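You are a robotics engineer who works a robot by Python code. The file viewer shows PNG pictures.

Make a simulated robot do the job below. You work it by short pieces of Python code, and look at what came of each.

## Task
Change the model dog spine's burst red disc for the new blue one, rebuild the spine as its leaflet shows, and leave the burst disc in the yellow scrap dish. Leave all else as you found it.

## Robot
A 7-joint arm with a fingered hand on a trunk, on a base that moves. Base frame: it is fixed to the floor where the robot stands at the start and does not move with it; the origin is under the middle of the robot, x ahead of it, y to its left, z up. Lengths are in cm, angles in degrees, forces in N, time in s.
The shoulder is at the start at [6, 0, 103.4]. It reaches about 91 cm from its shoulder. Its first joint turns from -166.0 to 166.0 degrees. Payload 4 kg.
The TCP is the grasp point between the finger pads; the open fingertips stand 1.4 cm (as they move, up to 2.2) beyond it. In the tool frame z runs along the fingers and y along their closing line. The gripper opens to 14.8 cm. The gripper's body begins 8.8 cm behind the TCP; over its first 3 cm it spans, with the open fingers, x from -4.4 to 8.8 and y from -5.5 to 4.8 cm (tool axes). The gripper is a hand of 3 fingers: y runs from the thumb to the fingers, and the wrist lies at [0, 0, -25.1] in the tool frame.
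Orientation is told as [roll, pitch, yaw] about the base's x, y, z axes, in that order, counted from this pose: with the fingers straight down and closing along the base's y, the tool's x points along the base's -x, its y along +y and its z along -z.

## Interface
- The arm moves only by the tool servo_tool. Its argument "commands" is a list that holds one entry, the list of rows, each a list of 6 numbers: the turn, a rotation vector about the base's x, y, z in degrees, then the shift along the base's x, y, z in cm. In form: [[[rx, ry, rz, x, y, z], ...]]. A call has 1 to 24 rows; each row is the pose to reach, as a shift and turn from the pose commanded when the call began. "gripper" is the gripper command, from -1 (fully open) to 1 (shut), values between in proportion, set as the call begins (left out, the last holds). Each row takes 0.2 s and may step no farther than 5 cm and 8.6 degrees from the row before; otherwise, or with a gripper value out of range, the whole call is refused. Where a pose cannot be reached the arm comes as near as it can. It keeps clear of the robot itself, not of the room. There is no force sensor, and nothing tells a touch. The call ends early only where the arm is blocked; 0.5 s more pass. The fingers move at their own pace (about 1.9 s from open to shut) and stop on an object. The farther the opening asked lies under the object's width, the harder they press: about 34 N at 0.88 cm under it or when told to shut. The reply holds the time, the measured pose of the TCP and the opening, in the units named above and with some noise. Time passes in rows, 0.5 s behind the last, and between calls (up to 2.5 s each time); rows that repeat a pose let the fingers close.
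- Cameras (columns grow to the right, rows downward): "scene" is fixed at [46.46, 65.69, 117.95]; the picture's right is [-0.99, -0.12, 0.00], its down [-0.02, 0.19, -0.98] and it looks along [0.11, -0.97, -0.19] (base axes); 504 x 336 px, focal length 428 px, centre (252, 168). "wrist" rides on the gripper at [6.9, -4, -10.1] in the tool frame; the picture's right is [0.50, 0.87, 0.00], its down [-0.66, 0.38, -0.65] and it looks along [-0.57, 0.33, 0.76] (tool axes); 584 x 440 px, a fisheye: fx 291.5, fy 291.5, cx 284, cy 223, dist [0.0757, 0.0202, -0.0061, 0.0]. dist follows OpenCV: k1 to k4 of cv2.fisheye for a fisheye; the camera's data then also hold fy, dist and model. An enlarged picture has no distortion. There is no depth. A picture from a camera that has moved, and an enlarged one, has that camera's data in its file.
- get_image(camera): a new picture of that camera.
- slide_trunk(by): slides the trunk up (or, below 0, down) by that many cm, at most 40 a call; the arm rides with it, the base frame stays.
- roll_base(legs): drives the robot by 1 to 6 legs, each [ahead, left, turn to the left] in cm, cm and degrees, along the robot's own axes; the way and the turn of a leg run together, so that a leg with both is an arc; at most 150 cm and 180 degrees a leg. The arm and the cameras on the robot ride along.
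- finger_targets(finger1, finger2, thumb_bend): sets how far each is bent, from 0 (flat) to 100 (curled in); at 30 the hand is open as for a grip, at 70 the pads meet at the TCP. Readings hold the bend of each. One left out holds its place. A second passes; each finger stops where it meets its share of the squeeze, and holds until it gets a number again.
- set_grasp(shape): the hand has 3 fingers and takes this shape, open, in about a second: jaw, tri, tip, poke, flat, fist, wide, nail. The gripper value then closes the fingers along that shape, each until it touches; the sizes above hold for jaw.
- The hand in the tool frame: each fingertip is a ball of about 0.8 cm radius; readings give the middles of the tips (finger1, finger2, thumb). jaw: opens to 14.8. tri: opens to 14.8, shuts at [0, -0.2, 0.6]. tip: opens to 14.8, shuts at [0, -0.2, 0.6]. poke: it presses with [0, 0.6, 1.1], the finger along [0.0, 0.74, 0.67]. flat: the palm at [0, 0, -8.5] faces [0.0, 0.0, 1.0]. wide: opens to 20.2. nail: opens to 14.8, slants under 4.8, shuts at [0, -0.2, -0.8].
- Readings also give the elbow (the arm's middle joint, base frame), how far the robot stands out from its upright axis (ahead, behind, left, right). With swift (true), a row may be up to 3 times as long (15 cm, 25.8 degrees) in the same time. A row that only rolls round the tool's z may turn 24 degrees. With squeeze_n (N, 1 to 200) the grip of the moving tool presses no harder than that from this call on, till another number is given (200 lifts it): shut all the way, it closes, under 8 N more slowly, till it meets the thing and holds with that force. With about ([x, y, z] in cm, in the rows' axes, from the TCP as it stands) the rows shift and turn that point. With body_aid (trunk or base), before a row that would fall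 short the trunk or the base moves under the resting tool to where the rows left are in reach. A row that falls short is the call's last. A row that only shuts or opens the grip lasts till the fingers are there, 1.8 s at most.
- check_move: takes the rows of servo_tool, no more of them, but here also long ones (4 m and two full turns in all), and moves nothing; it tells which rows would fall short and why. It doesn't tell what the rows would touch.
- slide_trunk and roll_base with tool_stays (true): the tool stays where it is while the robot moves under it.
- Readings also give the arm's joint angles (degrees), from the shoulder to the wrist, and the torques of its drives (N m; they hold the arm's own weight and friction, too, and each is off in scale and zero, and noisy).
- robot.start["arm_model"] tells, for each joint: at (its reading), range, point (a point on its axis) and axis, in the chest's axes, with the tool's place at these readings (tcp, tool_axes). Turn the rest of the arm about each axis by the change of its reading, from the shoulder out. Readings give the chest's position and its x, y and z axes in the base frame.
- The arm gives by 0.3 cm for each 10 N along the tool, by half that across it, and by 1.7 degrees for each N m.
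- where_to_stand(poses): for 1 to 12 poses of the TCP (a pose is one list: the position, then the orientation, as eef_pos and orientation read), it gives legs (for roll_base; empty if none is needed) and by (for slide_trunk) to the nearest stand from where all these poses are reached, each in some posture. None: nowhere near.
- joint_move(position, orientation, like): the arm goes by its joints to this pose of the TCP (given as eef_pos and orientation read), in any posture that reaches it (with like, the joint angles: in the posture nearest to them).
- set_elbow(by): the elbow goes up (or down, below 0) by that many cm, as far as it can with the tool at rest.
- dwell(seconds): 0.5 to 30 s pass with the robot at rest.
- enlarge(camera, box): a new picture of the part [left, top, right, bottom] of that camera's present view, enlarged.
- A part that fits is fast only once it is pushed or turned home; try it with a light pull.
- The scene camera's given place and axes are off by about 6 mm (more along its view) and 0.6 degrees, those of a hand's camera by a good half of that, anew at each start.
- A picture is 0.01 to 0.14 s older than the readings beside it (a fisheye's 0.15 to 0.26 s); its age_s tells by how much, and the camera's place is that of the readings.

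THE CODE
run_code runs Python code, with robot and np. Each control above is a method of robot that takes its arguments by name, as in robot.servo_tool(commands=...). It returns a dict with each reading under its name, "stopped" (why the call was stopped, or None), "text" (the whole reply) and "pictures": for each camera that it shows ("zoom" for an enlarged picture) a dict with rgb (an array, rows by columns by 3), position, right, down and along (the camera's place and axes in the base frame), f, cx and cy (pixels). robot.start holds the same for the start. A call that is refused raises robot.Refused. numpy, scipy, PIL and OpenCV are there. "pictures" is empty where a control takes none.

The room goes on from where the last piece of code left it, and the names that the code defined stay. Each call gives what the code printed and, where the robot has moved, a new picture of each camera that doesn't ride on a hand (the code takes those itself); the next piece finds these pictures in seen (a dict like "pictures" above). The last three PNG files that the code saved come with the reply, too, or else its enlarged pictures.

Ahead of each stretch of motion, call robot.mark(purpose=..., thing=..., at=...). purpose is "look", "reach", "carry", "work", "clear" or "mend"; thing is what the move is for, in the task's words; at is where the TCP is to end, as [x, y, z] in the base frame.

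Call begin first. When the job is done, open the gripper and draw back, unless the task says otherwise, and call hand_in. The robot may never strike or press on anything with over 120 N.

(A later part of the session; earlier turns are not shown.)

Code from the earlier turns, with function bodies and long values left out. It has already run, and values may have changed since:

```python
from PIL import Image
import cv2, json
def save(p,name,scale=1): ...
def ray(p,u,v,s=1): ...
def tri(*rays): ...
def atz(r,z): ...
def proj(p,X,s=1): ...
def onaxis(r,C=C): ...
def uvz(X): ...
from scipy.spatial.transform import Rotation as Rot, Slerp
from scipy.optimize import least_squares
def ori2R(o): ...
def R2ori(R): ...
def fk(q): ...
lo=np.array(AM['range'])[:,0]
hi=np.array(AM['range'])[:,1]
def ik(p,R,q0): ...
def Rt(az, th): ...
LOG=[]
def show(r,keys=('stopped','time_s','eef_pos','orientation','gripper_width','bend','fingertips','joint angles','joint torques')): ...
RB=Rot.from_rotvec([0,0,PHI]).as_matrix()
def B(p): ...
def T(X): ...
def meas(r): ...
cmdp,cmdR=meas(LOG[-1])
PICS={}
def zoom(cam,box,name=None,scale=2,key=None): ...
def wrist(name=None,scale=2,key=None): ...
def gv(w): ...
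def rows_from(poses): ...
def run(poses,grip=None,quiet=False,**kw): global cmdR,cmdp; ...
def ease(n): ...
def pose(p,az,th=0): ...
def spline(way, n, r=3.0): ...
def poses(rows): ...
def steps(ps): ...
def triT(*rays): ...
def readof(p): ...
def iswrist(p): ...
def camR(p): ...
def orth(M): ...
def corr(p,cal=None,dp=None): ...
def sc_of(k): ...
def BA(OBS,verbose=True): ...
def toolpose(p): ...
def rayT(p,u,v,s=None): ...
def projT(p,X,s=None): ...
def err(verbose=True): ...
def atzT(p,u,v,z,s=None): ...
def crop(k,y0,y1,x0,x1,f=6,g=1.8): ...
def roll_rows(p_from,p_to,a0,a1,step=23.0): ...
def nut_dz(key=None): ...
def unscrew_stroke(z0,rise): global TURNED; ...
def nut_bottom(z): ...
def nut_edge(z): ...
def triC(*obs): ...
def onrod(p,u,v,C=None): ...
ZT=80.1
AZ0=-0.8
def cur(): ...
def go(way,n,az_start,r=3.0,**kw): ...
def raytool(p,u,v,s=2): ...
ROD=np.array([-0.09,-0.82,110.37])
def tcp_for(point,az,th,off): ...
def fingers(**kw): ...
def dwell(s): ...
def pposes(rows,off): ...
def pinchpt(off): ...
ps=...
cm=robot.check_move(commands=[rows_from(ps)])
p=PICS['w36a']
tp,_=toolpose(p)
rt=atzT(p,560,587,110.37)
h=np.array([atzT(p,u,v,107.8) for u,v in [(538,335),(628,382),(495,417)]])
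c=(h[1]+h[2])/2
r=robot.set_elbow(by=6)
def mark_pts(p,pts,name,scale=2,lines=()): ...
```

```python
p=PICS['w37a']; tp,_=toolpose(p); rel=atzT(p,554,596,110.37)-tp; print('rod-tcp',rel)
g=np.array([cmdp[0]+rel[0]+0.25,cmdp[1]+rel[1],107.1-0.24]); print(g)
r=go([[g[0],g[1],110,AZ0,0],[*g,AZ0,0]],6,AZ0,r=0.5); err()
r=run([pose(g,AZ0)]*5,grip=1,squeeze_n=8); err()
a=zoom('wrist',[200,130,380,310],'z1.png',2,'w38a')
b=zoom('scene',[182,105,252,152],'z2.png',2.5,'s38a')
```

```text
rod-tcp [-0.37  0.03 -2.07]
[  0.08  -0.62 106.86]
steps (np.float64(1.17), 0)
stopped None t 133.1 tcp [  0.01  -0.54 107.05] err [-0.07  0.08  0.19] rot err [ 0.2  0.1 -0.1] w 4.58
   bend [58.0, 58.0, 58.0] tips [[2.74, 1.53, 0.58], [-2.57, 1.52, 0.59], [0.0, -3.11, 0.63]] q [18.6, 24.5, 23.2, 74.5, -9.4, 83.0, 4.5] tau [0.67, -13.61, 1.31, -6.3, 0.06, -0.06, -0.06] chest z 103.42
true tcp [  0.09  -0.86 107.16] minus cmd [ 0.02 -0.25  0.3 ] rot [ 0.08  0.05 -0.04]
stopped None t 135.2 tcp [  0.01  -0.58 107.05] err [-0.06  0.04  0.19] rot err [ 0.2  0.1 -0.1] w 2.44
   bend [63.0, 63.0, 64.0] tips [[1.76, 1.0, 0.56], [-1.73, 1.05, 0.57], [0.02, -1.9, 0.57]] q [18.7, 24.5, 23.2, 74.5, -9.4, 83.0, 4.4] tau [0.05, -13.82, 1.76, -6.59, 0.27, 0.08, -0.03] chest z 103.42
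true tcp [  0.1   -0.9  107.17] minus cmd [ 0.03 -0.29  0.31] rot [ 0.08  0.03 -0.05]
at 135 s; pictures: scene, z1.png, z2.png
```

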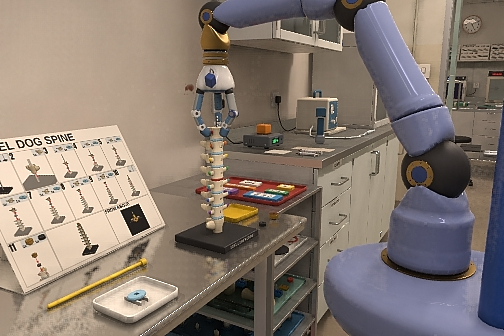

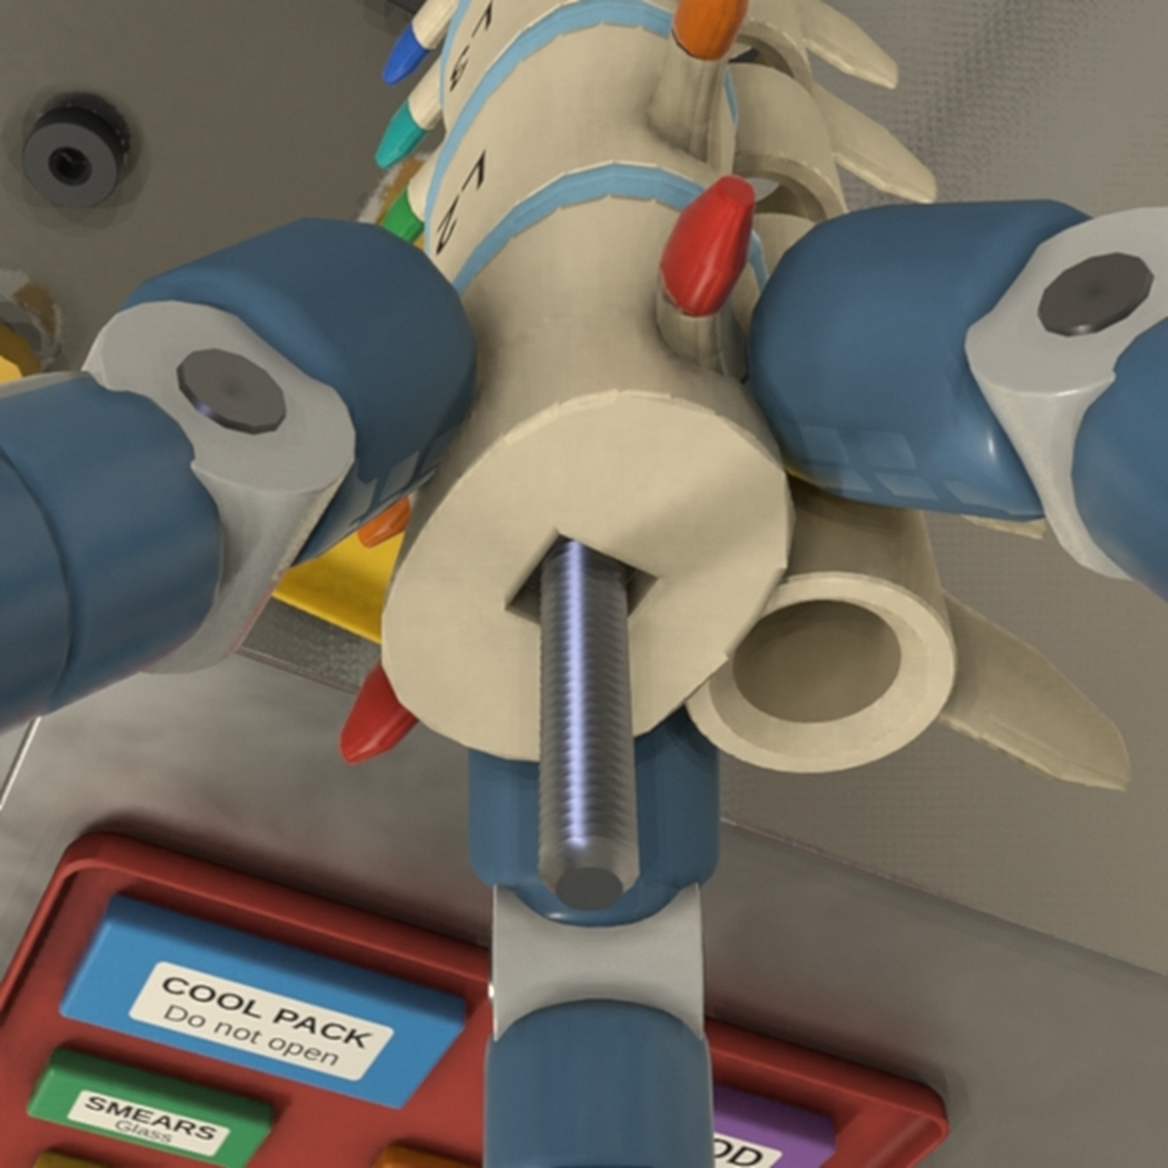

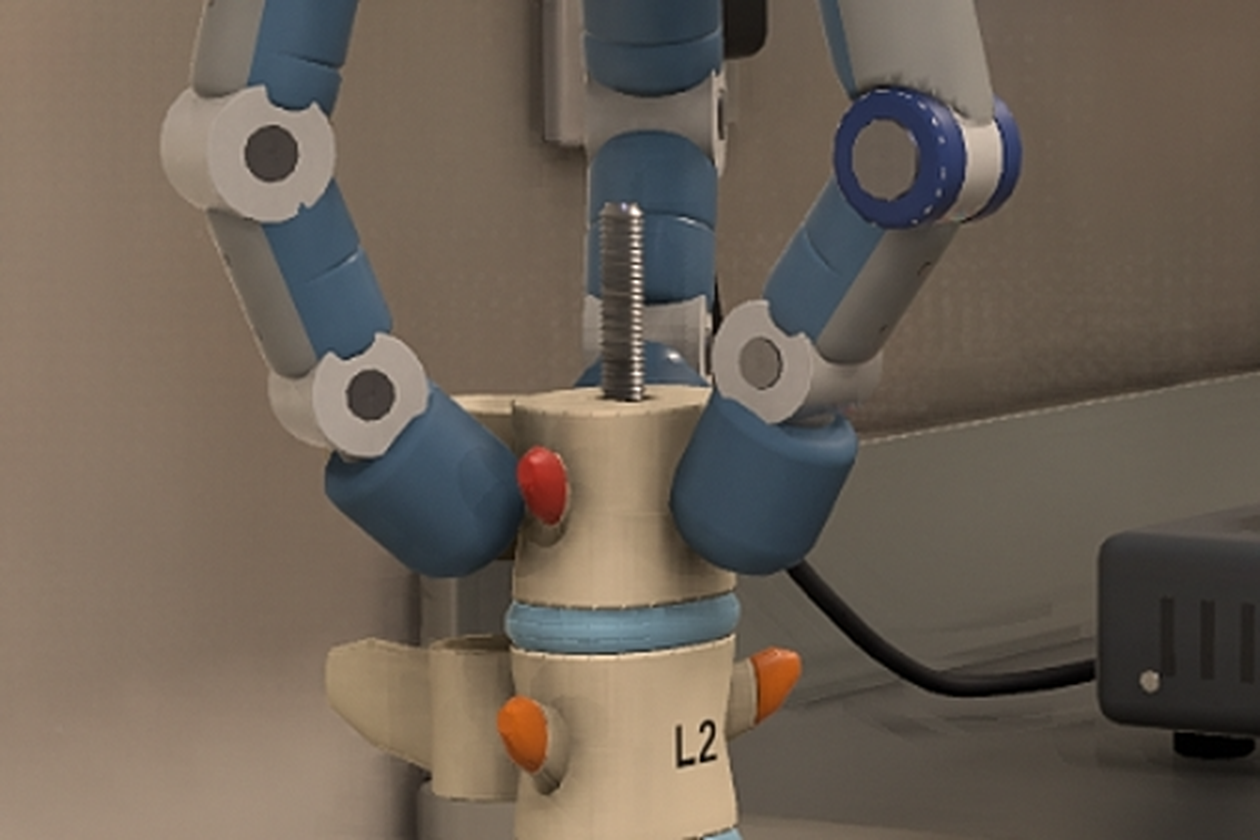

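```python
PL={'L1':np.array([8.5,14.0]),'L2':np.array([0.0,13.5])}
GRIPCMD={'L1':cmdp.copy()}
robot.mark(purpose='carry',thing='vertebra L1 to a free spot on the table',at=list(B([*PL['L1'],82.0])))
p=cmdp.copy()
r=run([pose(p+[0,0,h],AZ0) for h in (0.25,0.7,1.4,2.3,3.3,4.3,5.2,5.9,6.3)]); err()
a=zoom('wrist',[200,130,380,310],'z1.png',2,'w39a')
b=zoom('scene',[182,95,252,142],'z2.png',2.5,'s39a')
```

```text
stopped None t 137.3 tcp [  0.04  -0.69 113.3 ] err [-0.03 -0.07  0.14] rot err [ 0.2  0.1 -0.1] w 2.47
   bend [63.0, 63.0, 64.0] tips [[1.76, 1.0, 0.56], [-1.73, 1.05, 0.57], [0.02, -1.9, 0.57]] q [17.0, 25.4, 23.0, 62.0, -9.5, 94.4, 3.8] tau [0.05, -13.89, 1.29, -6.67, 0.04, 0.07, 0.0] chest z 103.42
true tcp [  0.05  -0.95 113.29] minus cmd [-0.03 -0.33  0.13] rot [ 0.01 -0.01 -0.07]
at 137 s; pictures: scene, z1.png, z2.png
```

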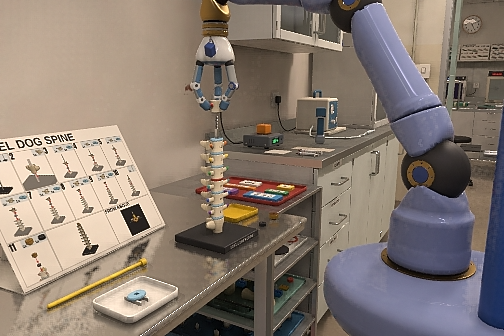

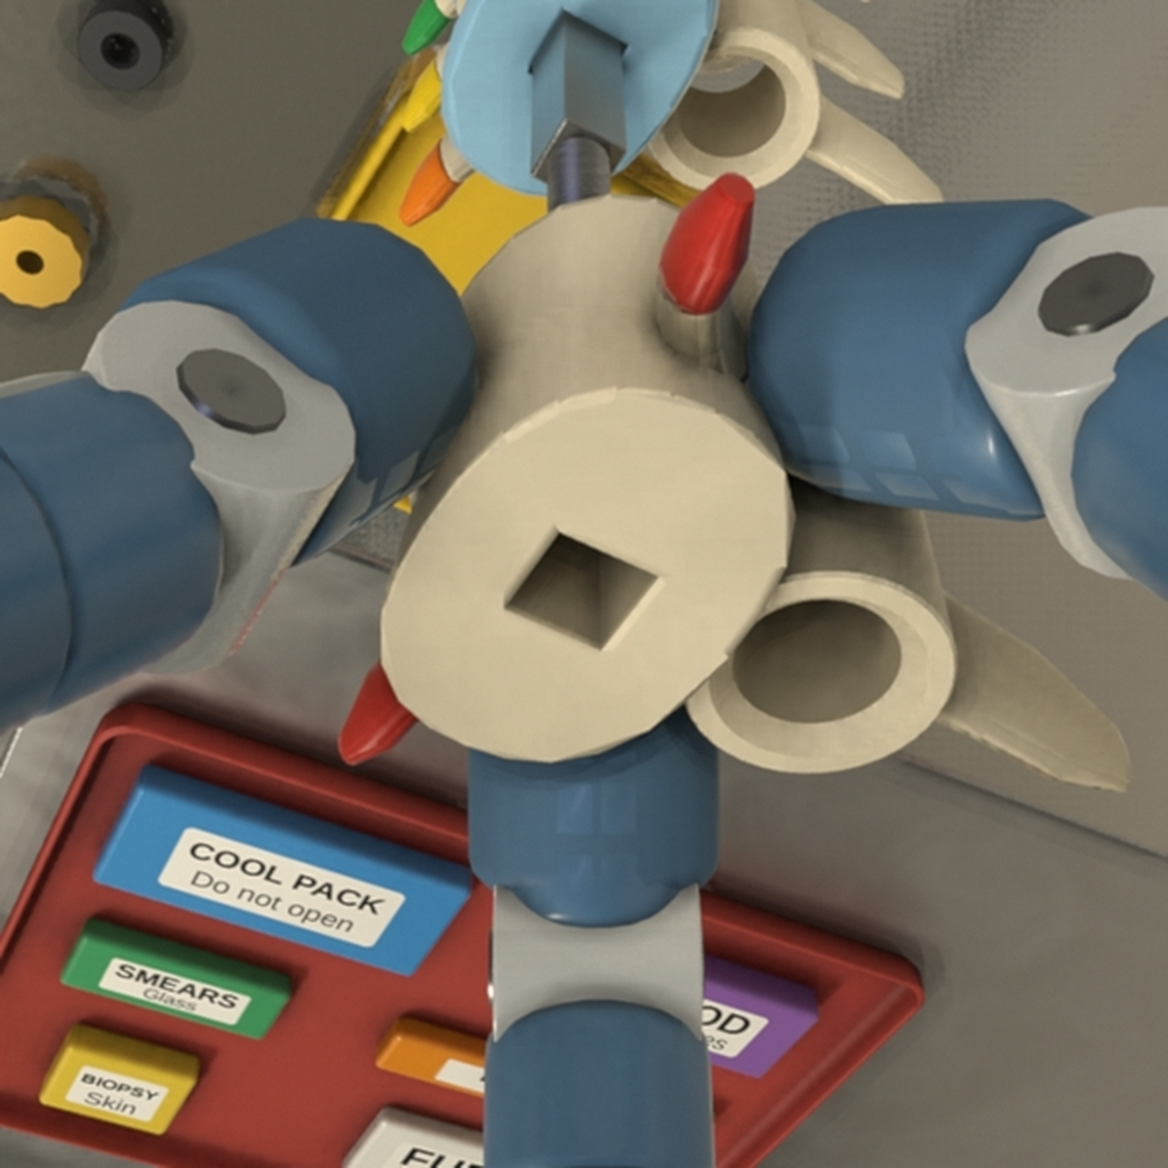

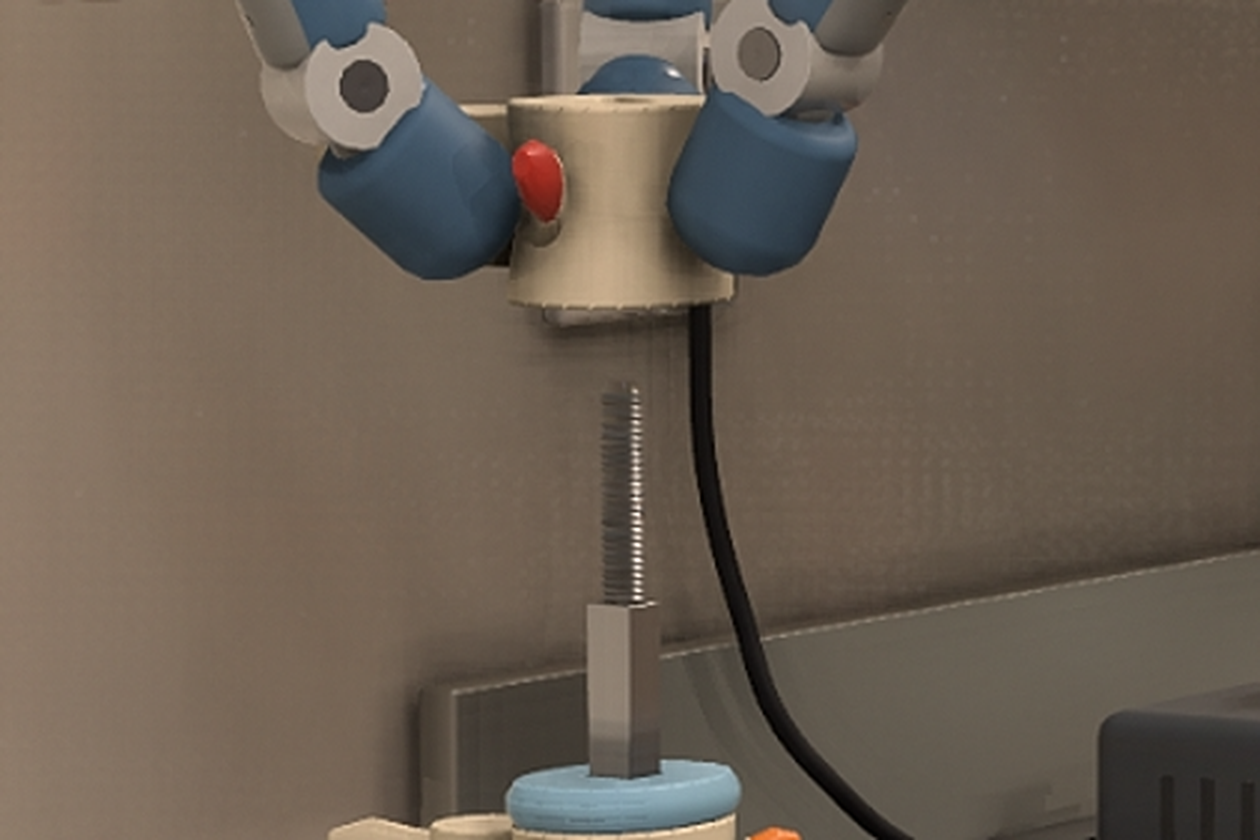

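```python
def chest():
    r=LOG[-1]; return np.array(r['chest position']),np.array(r['chest axes']).T
def arm_path(ps):
    q=np.array(LOG[-1]['joint angles'],float); cp,cR=chest(); out=[]
    for p,R in ps:
        pc=cR.T@(B(p)-cp); Rc=cR.T@RB@R
        def f(x):
            pp,RR,_=fk(x); return np.r_[pp-pc,20*Rot.from_matrix(RR@Rc.T).as_rotvec(),0.002*(x-q)]
        q=least_squares(f,np.clip(q,lo+.1,hi-.1),bounds=(lo,hi)).x; _,_,pts=fk(q)
        el,wr=T(cR@pts[3]+cp),T(cR@pts[5]+cp)
        S=np.r_[np.linspace(el,wr,30),np.linspace(wr,p-9*R[:,2],15)]
        Z=np.c_[np.full(len(S),ROD[0]),np.full(len(S),ROD[1]),np.clip(S[:,2],80,110.4)]
        out.append((np.linalg.norm(S-Z,axis=1).min(),q.copy()))
    return out
def carry(way,n,r=3.0,az0=None,minclear=7.5,**kw):
    a0,t0=cur(); a0=a0 if az0 is None else az0
    while a0-way[0][3]>180: a0-=360
    while a0-way[0][3]<-180: a0+=360
    ps=poses(spline([[*cmdp,a0,t0]]+way,n,r=r)); st=steps(ps); ap=arm_path(ps); cl=min(a for a,_ in ap)
    cm=robot.check_move(commands=[rows_from(ps)])['text'].split('\n')[0]
    print('steps',st,'clear',round(cl,1),'q end',ap[-1][1].round(0),cm)
    assert st[0]<=5 and st[1]<=8.6 and cl>=minclear and 'every row' in cm
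    return run(ps,**kw)
P=PL['L1']
r=carry([[0.5,1,114,AZ0,0],[4,13,111,AZ0,0],[*P,97,AZ0,0],[*P,82.5,AZ0,0]],21,r=[1.5,5,6]); e,_=err(); print('elbow',T(r['elbow']))
a=zoom('wrist',[200,130,380,310],'z1.png',2,'w40a')
b=zoom('scene',[90,215,190,282],'z2.png',2.5,'s40a')
```

```text
steps (np.float64(2.74), np.float64(0.0)) clear 11.3 q end [ -1.  54.  20.  68. -19.  61.  23.] every row is in reach
stopped None t 142.0 tcp [ 8.55 14.01 82.63] err [0.05 0.01 0.13] rot err [ 0.2  0.1 -0.1] w 2.36
   bend [63.0, 63.0, 64.0] tips [[1.74, 1.01, 0.69], [-1.73, 1.05, 0.57], [0.02, -1.9, 0.57]] q [-1.3, 54.1, 19.7, 67.6, -18.0, 61.4, 22.6] tau [0.5, -19.41, 2.06, -5.81, 0.06, -0.09, -0.01] chest z 103.17
true tcp [ 8.49 13.63 82.62] minus cmd [-0.01 -0.37  0.12] rot [ 0.14  0.14 -0.07]
elbow [-19.81   3.65 120.4 ]
at 142 s; pictures: scene, z1.png, z2.png
```

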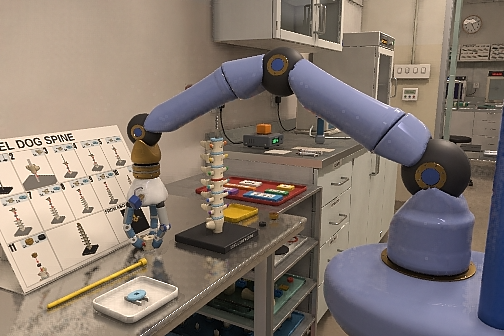

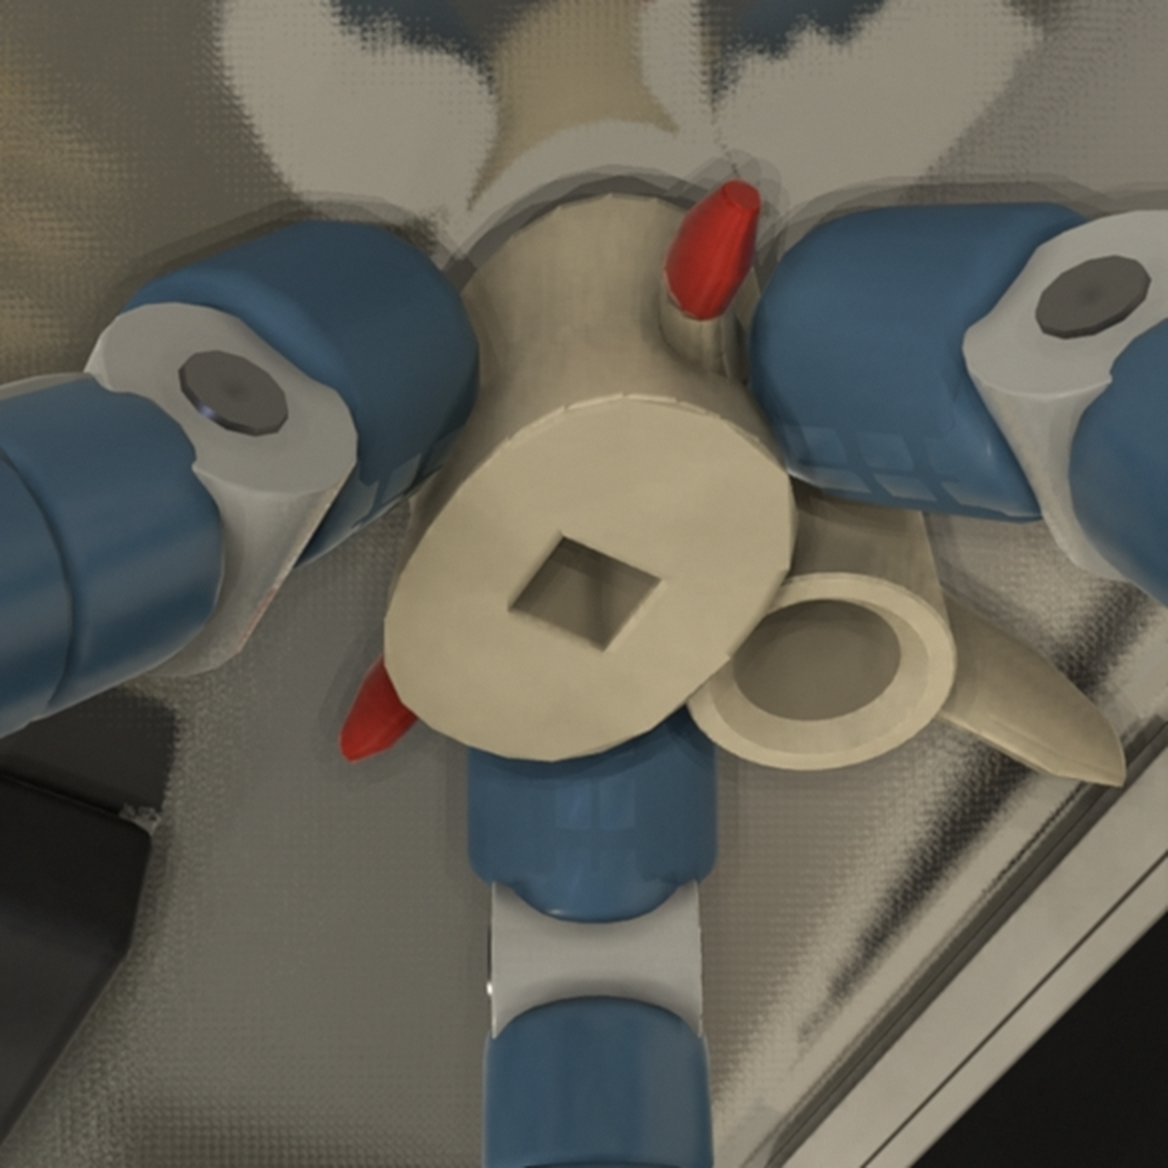

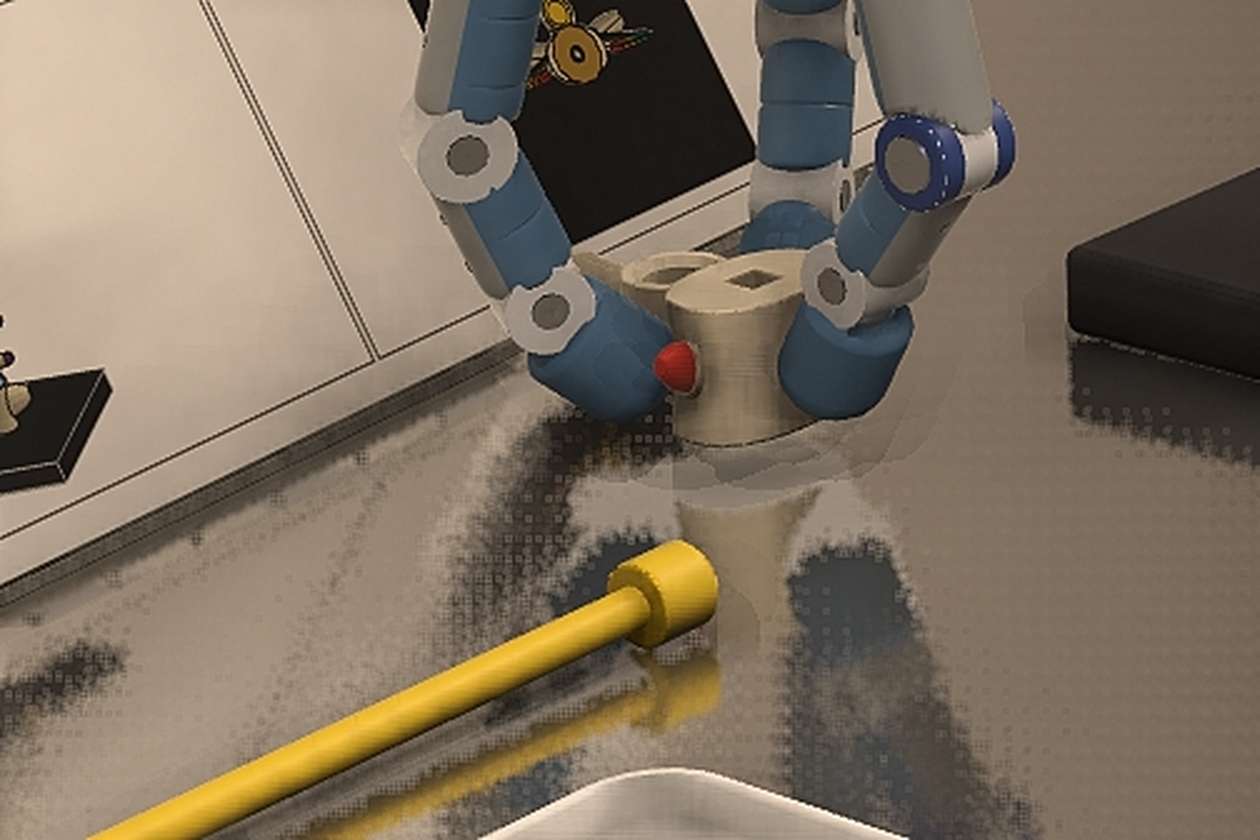

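```python
p=cmdp.copy()
r=run([pose(p-[0,0,h],AZ0) for h in (0.35,0.58,0.68)]); err()
PARKCMD={'L1':cmdp.copy()}
b=zoom('scene',[110,225,180,272],'z3.png',2.5,'s41a')
robot.mark(purpose='clear',thing='vertebra L1',at=list(B([*P,87])))
p=cmdp.copy()
r=run([pose(p,AZ0)]*3+[pose(p+[0,0,h],AZ0) for h in (0.8,2.6,5)],grip=gv(4.6)); err()
a=zoom('wrist',[200,80,380,260],'z1.png',2,'w42a')
b=zoom('scene',[110,225,180,272],'z2.png',2.5,'s42a')
```

```text
stopped None t 142.8 tcp [ 8.51 14.09 82.12] err [0.01 0.09 0.3 ] rot err [ 0.2  0.1 -0.1] w 2.36
   bend [63.0, 63.0, 64.0] tips [[1.74, 1.01, 0.69], [-1.73, 1.05, 0.57], [0.02, -1.9, 0.57]] q [-1.4, 54.4, 19.5, 68.1, -18.1, 60.5, 22.8] tau [0.39, -19.29, 2.05, -5.71, 0.04, -0.09, -0.02] chest z 103.17
true tcp [ 8.35 13.84 82.05] minus cmd [-0.15 -0.16  0.23] rot [ 0.03  0.05 -0.  ]
stopped None t 145.5 tcp [ 8.29 13.96 87.02] err [-0.21 -0.04  0.2 ] rot err [ 0.2  0.1 -0.1] w 4.49
   bend [58.0, 58.0, 58.0] tips [[2.67, 1.58, 0.6], [-2.71, 1.6, 0.62], [-0.02, -3.05, 0.56]] q [-1.2, 50.4, 20.1, 66.4, -16.7, 65.9, 22.0] tau [0.05, -18.23, 2.01, -6.33, 0.03, 0.08, -0.05] chest z 103.16
true tcp [ 8.36 13.82 87.03] minus cmd [-0.14 -0.18  0.21] rot [ 0.14  0.05 -0.21]
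at 146 s; pictures: scene, z3.png, z1.png, z2.png
```

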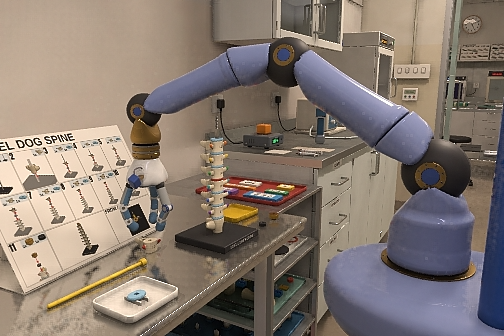

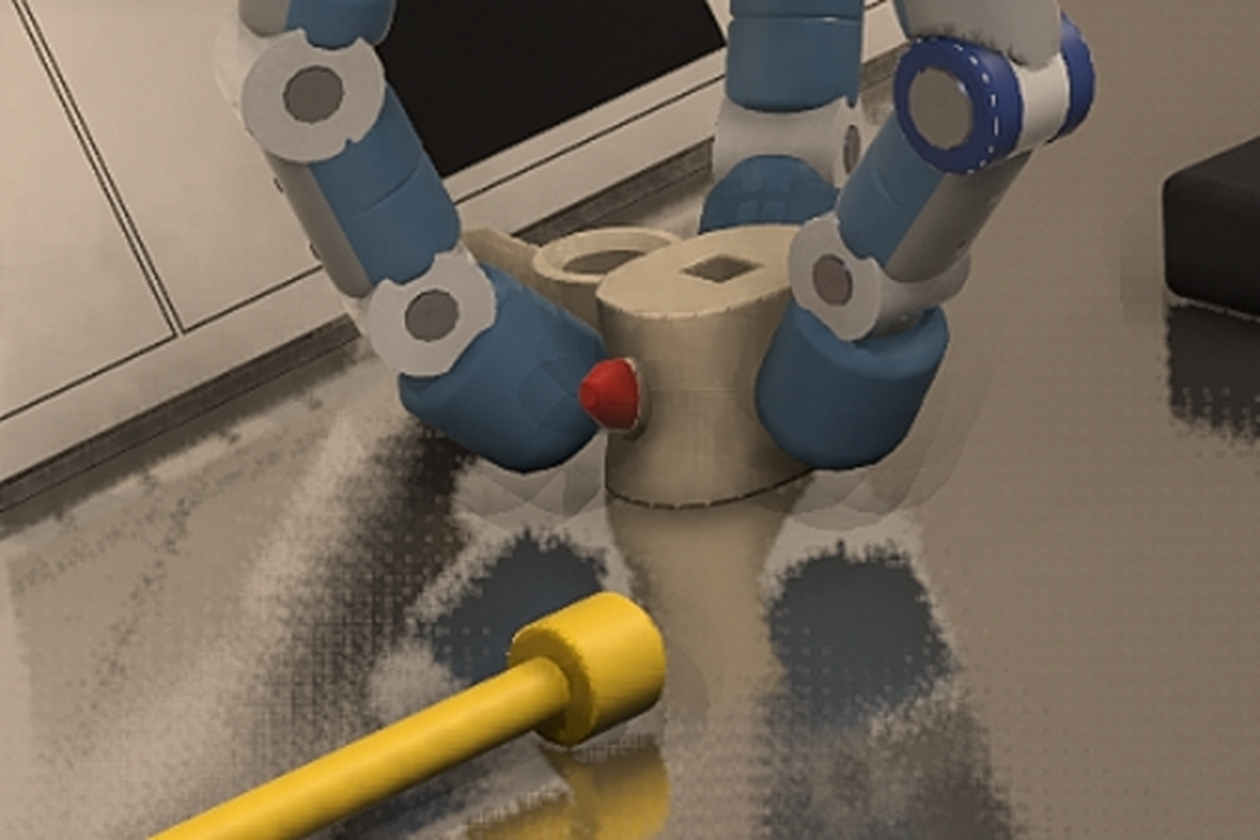

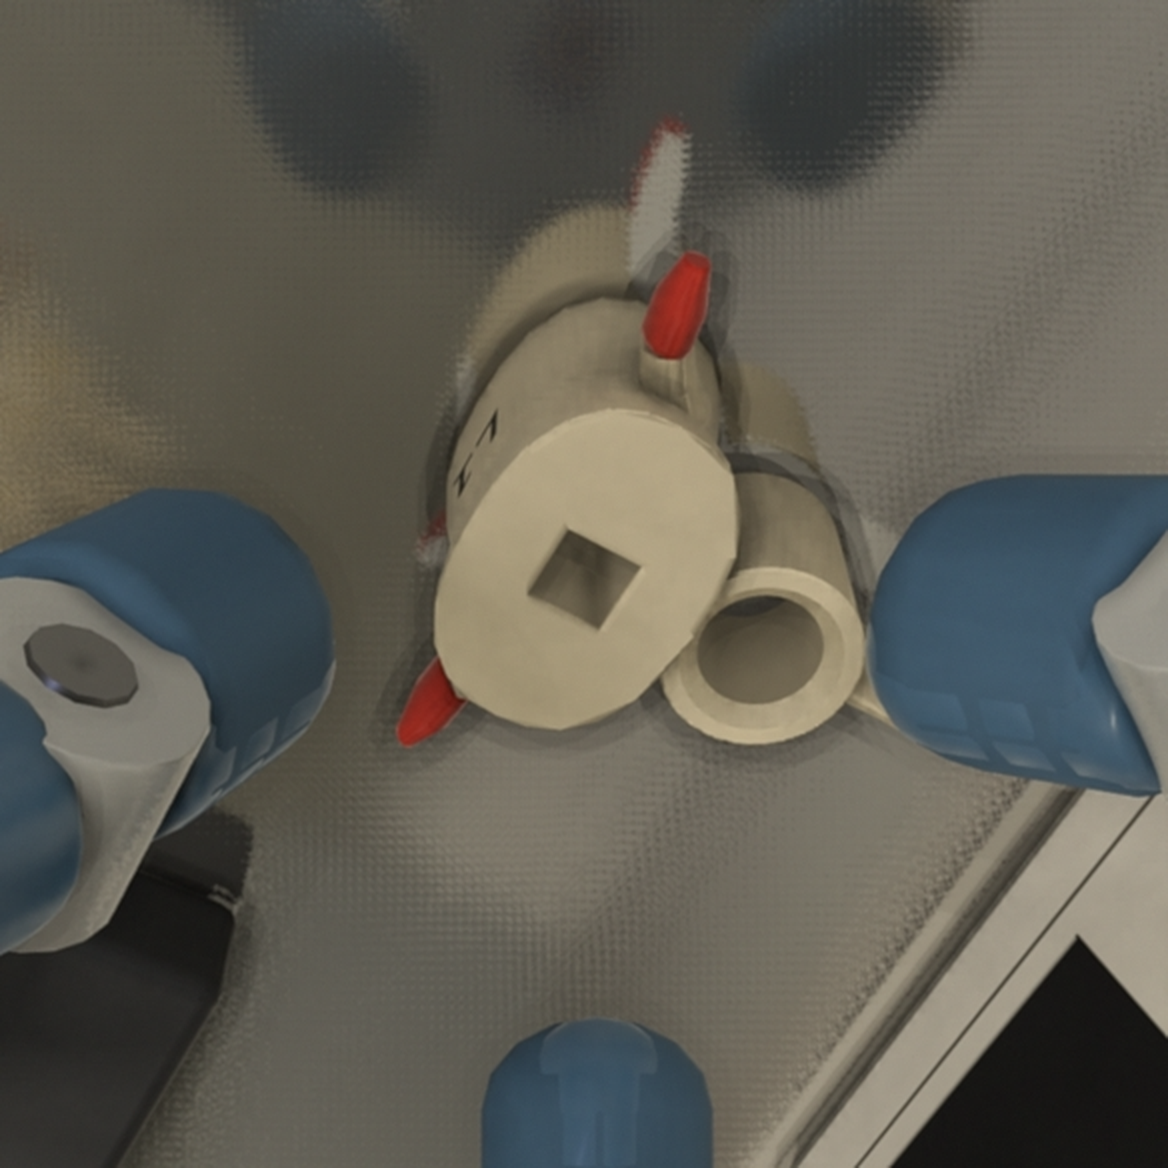

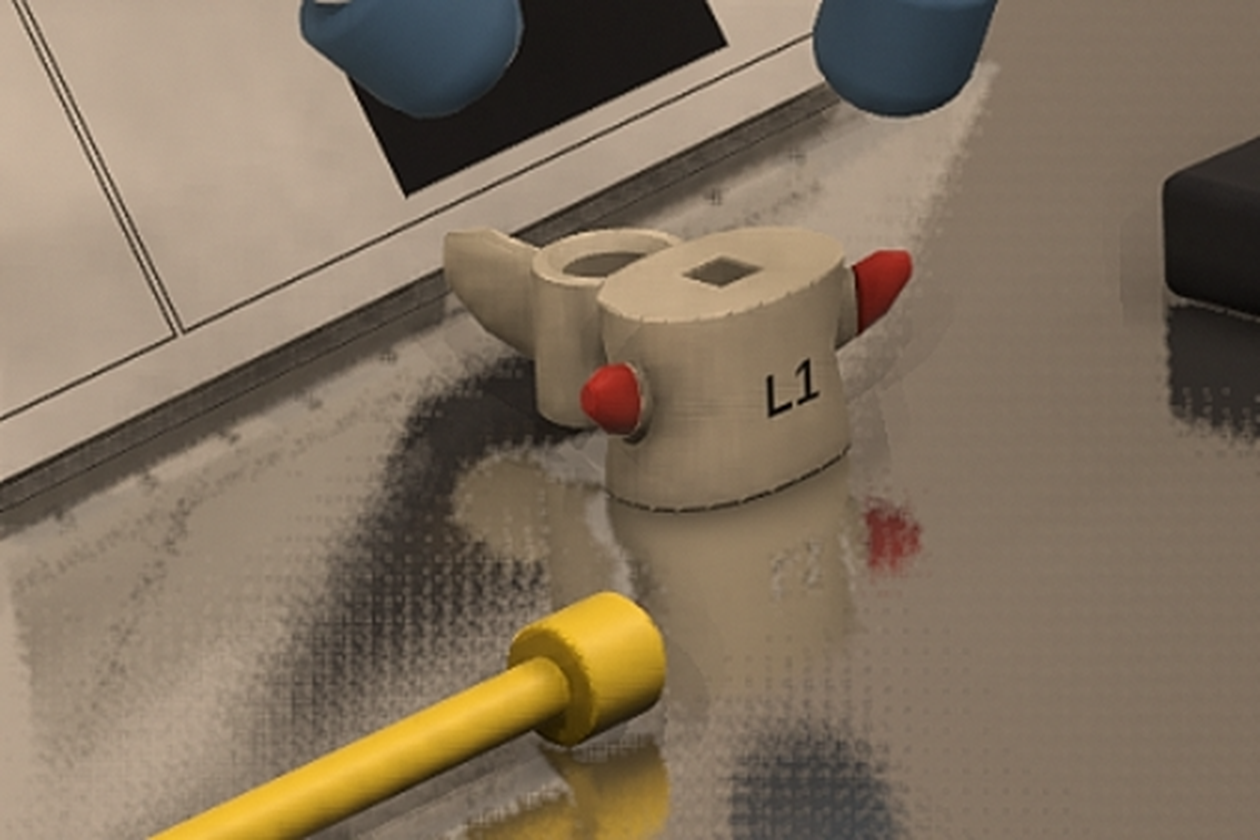

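```python
def holepose(p,corners,z,s=None):
    H=np.array([atzT(p,u,v,z,s) for u,v in corners]); c=H.mean(0); d=H-c
    a=np.degrees(np.angle(np.sum(np.exp(4j*(np.arctan2(d[:,1],d[:,0])-np.pi/4)))))/4
    return c,a,np.linalg.norm(d[:,:2],axis=1).mean()*2**0.5
print('L1',holepose(PICS['w42a'],[(568,527),(641,567),(600,630),(528,590)],ZT+2.58),toolpose(PICS['w42a'])[0])
robot.mark(purpose='reach',thing='vertebra L2 with its disc',at=list(B([0.1,-0.82,103.9])))
G=GRIPCMD['L1']
r=carry([[*P,99,AZ0,0],[4,12,113,AZ0,0],[G[0],G[1],115,AZ0,0],[G[0],G[1],107.5,AZ0,0]],22,r=[6,5,2.5]); err()
a=zoom('wrist',[200,110,380,290],'z1.png',2,'w43a')
```

```text
L1 (array([ 8.27, 13.86, 82.68]), np.float64(-1.8448967516652222), np.float64(0.780313501702213)) [ 8.36 13.82 87.03]
steps (np.float64(2.78), np.float64(0.0)) clear 6.1 q end [17. 24. 21. 74. -9. 84.  4.] every row is in reach
Traceback (most recent call last):
  File "code61", line 9, in <module>
    r=carry([[*P,99,AZ0,0],[4,12,113,AZ0,0],[G[0],G[1],115,AZ0,0],[G[0],G[1],107.5,AZ0,0]],22,r=[6,5,2.5]); err()
  File "code59", line 23, in carry
    assert st[0]<=5 and st[1]<=8.6 and cl>=minclear and 'every row' in cm
           ^^^^^^^^^^^^^^^^^^^^^^^^^^^^^^^^^^^^^^^^^^^^^^^^^^^^^^^^^^^^^^
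AssertionError
at 146 s; pictures: scene
```

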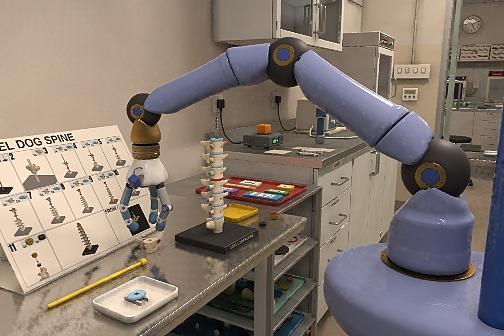

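```python
r=carry([[*P,99,AZ0,0],[4,12,113,AZ0,0],[G[0],G[1],115,AZ0,0],[G[0],G[1],107.5,AZ0,0]],22,r=[6,5,2.5],minclear=5); err()
a=zoom('wrist',[200,110,380,290],'z1.png',2,'w43a')
```

```text
steps (np.float64(2.78), np.float64(0.0)) clear 6.1 q end [17. 24. 21. 74. -9. 84.  4.] every row is in reach
stopped None t 150.3 tcp [ -0.04  -0.56 107.71] err [-0.11  0.06  0.21] rot err [ 0.2  0.1 -0.1] w 4.49
   bend [58.0, 58.0, 58.0] tips [[2.67, 1.58, 0.6], [-2.71, 1.6, 0.62], [-0.02, -3.05, 0.56]] q [17.6, 24.4, 21.8, 73.5, -8.8, 83.9, 4.0] tau [0.51, -13.53, 1.28, -6.3, 0.07, -0.06, -0.02] chest z 103.41
true tcp [  0.07  -0.81 107.74] minus cmd [-0.01 -0.2   0.24] rot [ 0.1   0.11 -0.14]
at 150 s; pictures: scene, z1.png
```

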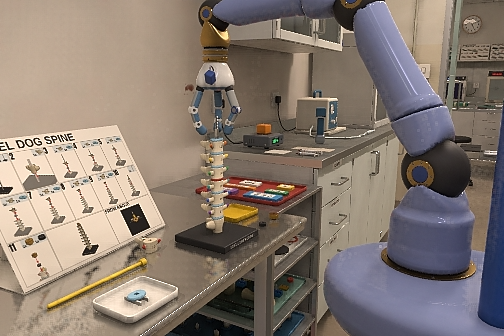

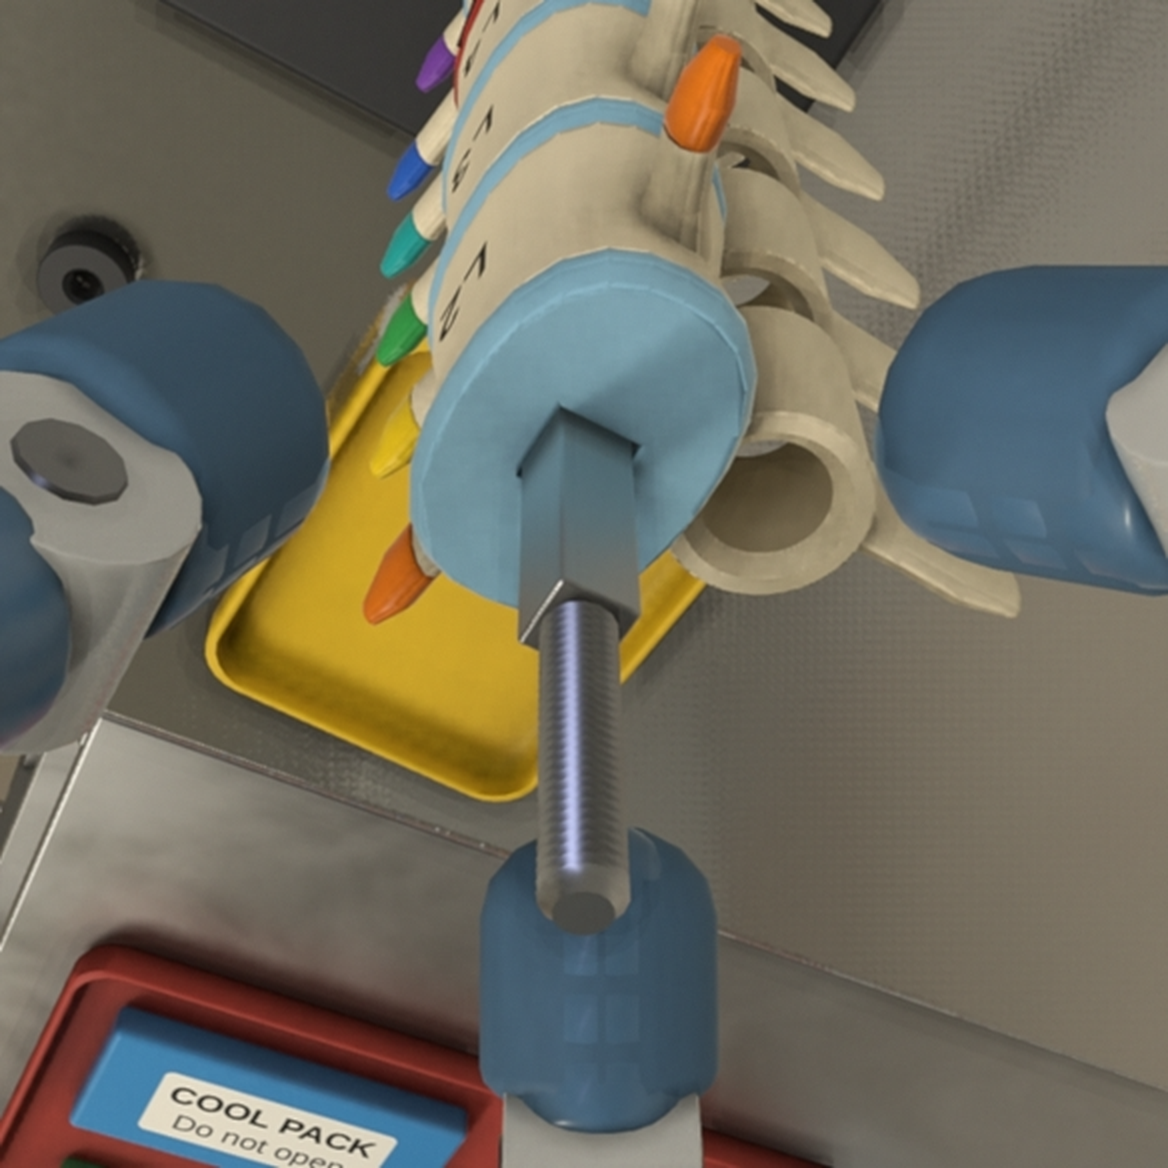

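```python
p=PICS['w43a']; tp,_=toolpose(p); print('rod-tcp',atzT(p,583,911,110.37)-tp, 'shoulder',(atzT(p,521,641,107.45)+atzT(p,638,612,107.45))/2-tp)
g=np.array([G[0],G[1],103.66])
r=go([[*g,AZ0,0]],5,AZ0,quiet=True)
r=run([pose(g,AZ0)]*5,grip=1,squeeze_n=8); err(); GRIPCMD['L2']=cmdp.copy()
a=zoom('wrist',[200,130,380,310],'z1.png',2,'w44a')
b=zoom('scene',[182,118,252,165],'z2.png',2.5,'s44a')
```

```text
rod-tcp [-0.32  0.22  2.63] shoulder [-0.28  0.16 -0.29]
steps (np.float64(1.03), 0)
stopped None t 153.4 tcp [  0.01  -0.64 103.58] err [-0.06 -0.03 -0.08] rot err [ 0.2  0.1 -0.1] w 2.4
   bend [64.0, 63.0, 64.0] tips [[1.66, 1.04, 0.7], [-1.9, 1.21, 0.53], [-0.04, -1.75, 0.63]] q [17.8, 24.8, 21.4, 79.7, -8.9, 77.2, 4.3] tau [0.45, -13.87, 1.46, -6.74, 0.08, -0.05, -0.02] chest z 103.41
true tcp [  0.14  -0.83 103.78] minus cmd [ 0.06 -0.21  0.12] rot [ 0.22  0.16 -0.05]
at 153 s; pictures: scene, z1.png, z2.png
```

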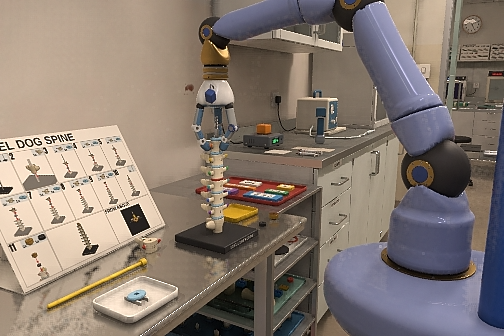

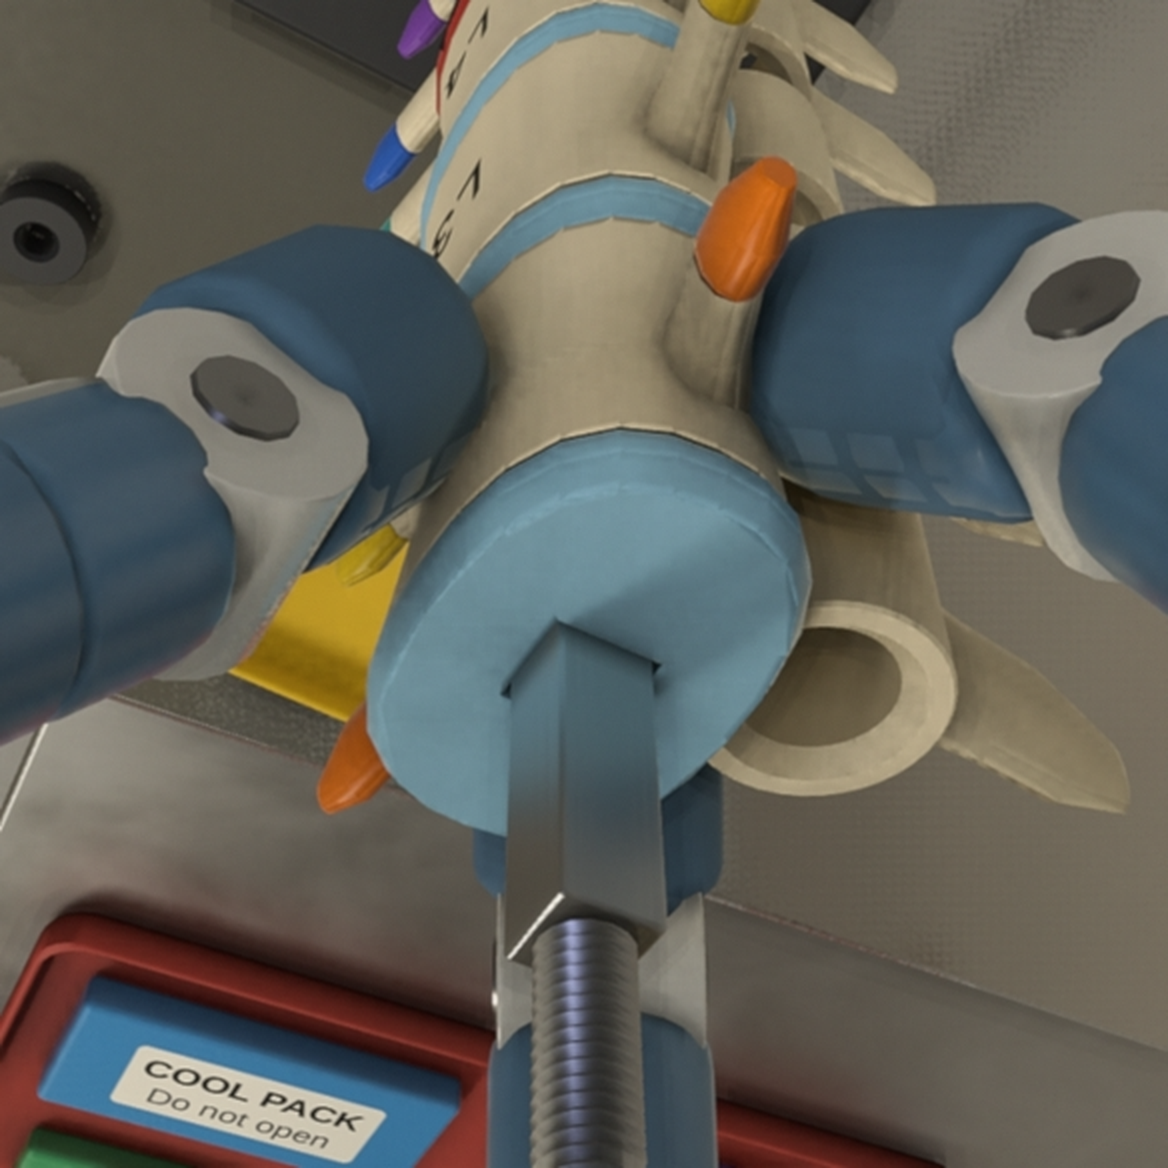

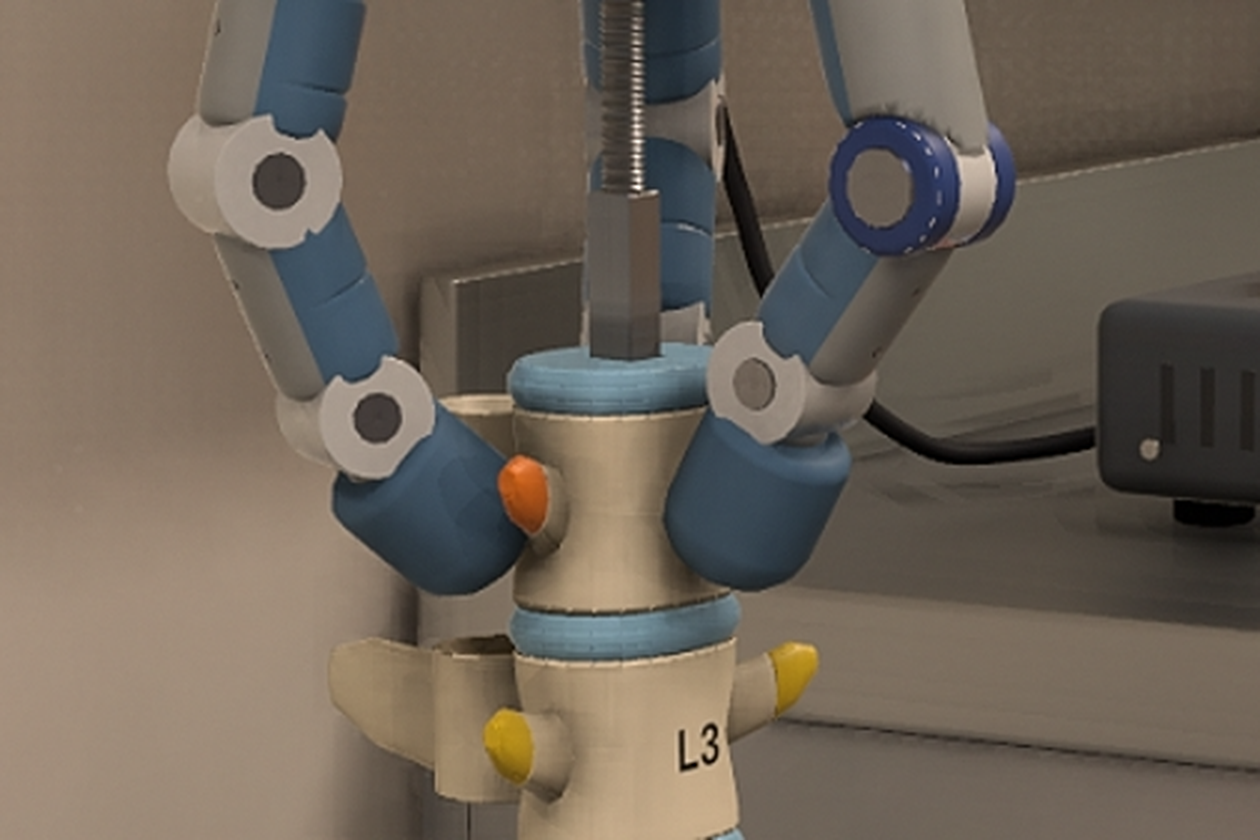

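```python
P=PL['L2']
robot.mark(purpose='carry',thing='vertebra L2 with its disc to a free spot on the table',at=list(B([*P,81.8])))
p=cmdp.copy()
r=run([pose(p+[0,0,9.4*s],AZ0) for s in ease(13)]); err()
a=zoom('wrist',[200,130,380,310],'z1.png',2,'w45a')
b=zoom('scene',[182,95,252,142],'z2.png',2.5,'s45a')
```

```text
stopped None t 156.4 tcp [ -0.07  -0.54 113.27] err [-0.14  0.08  0.21] rot err [ 0.2  0.1 -0.1] w 2.4
   bend [64.0, 63.0, 64.0] tips [[1.66, 1.04, 0.7], [-1.9, 1.21, 0.53], [-0.04, -1.75, 0.63]] q [15.7, 25.2, 21.1, 62.3, -8.7, 94.1, 3.5] tau [0.96, -13.48, 1.11, -6.71, 0.03, 0.07, -0.07] chest z 103.41
true tcp [  0.04  -0.72 113.24] minus cmd [-0.04 -0.1   0.18] rot [ 0.09  0.1  -0.07]
at 156 s; pictures: scene, z1.png, z2.png
```

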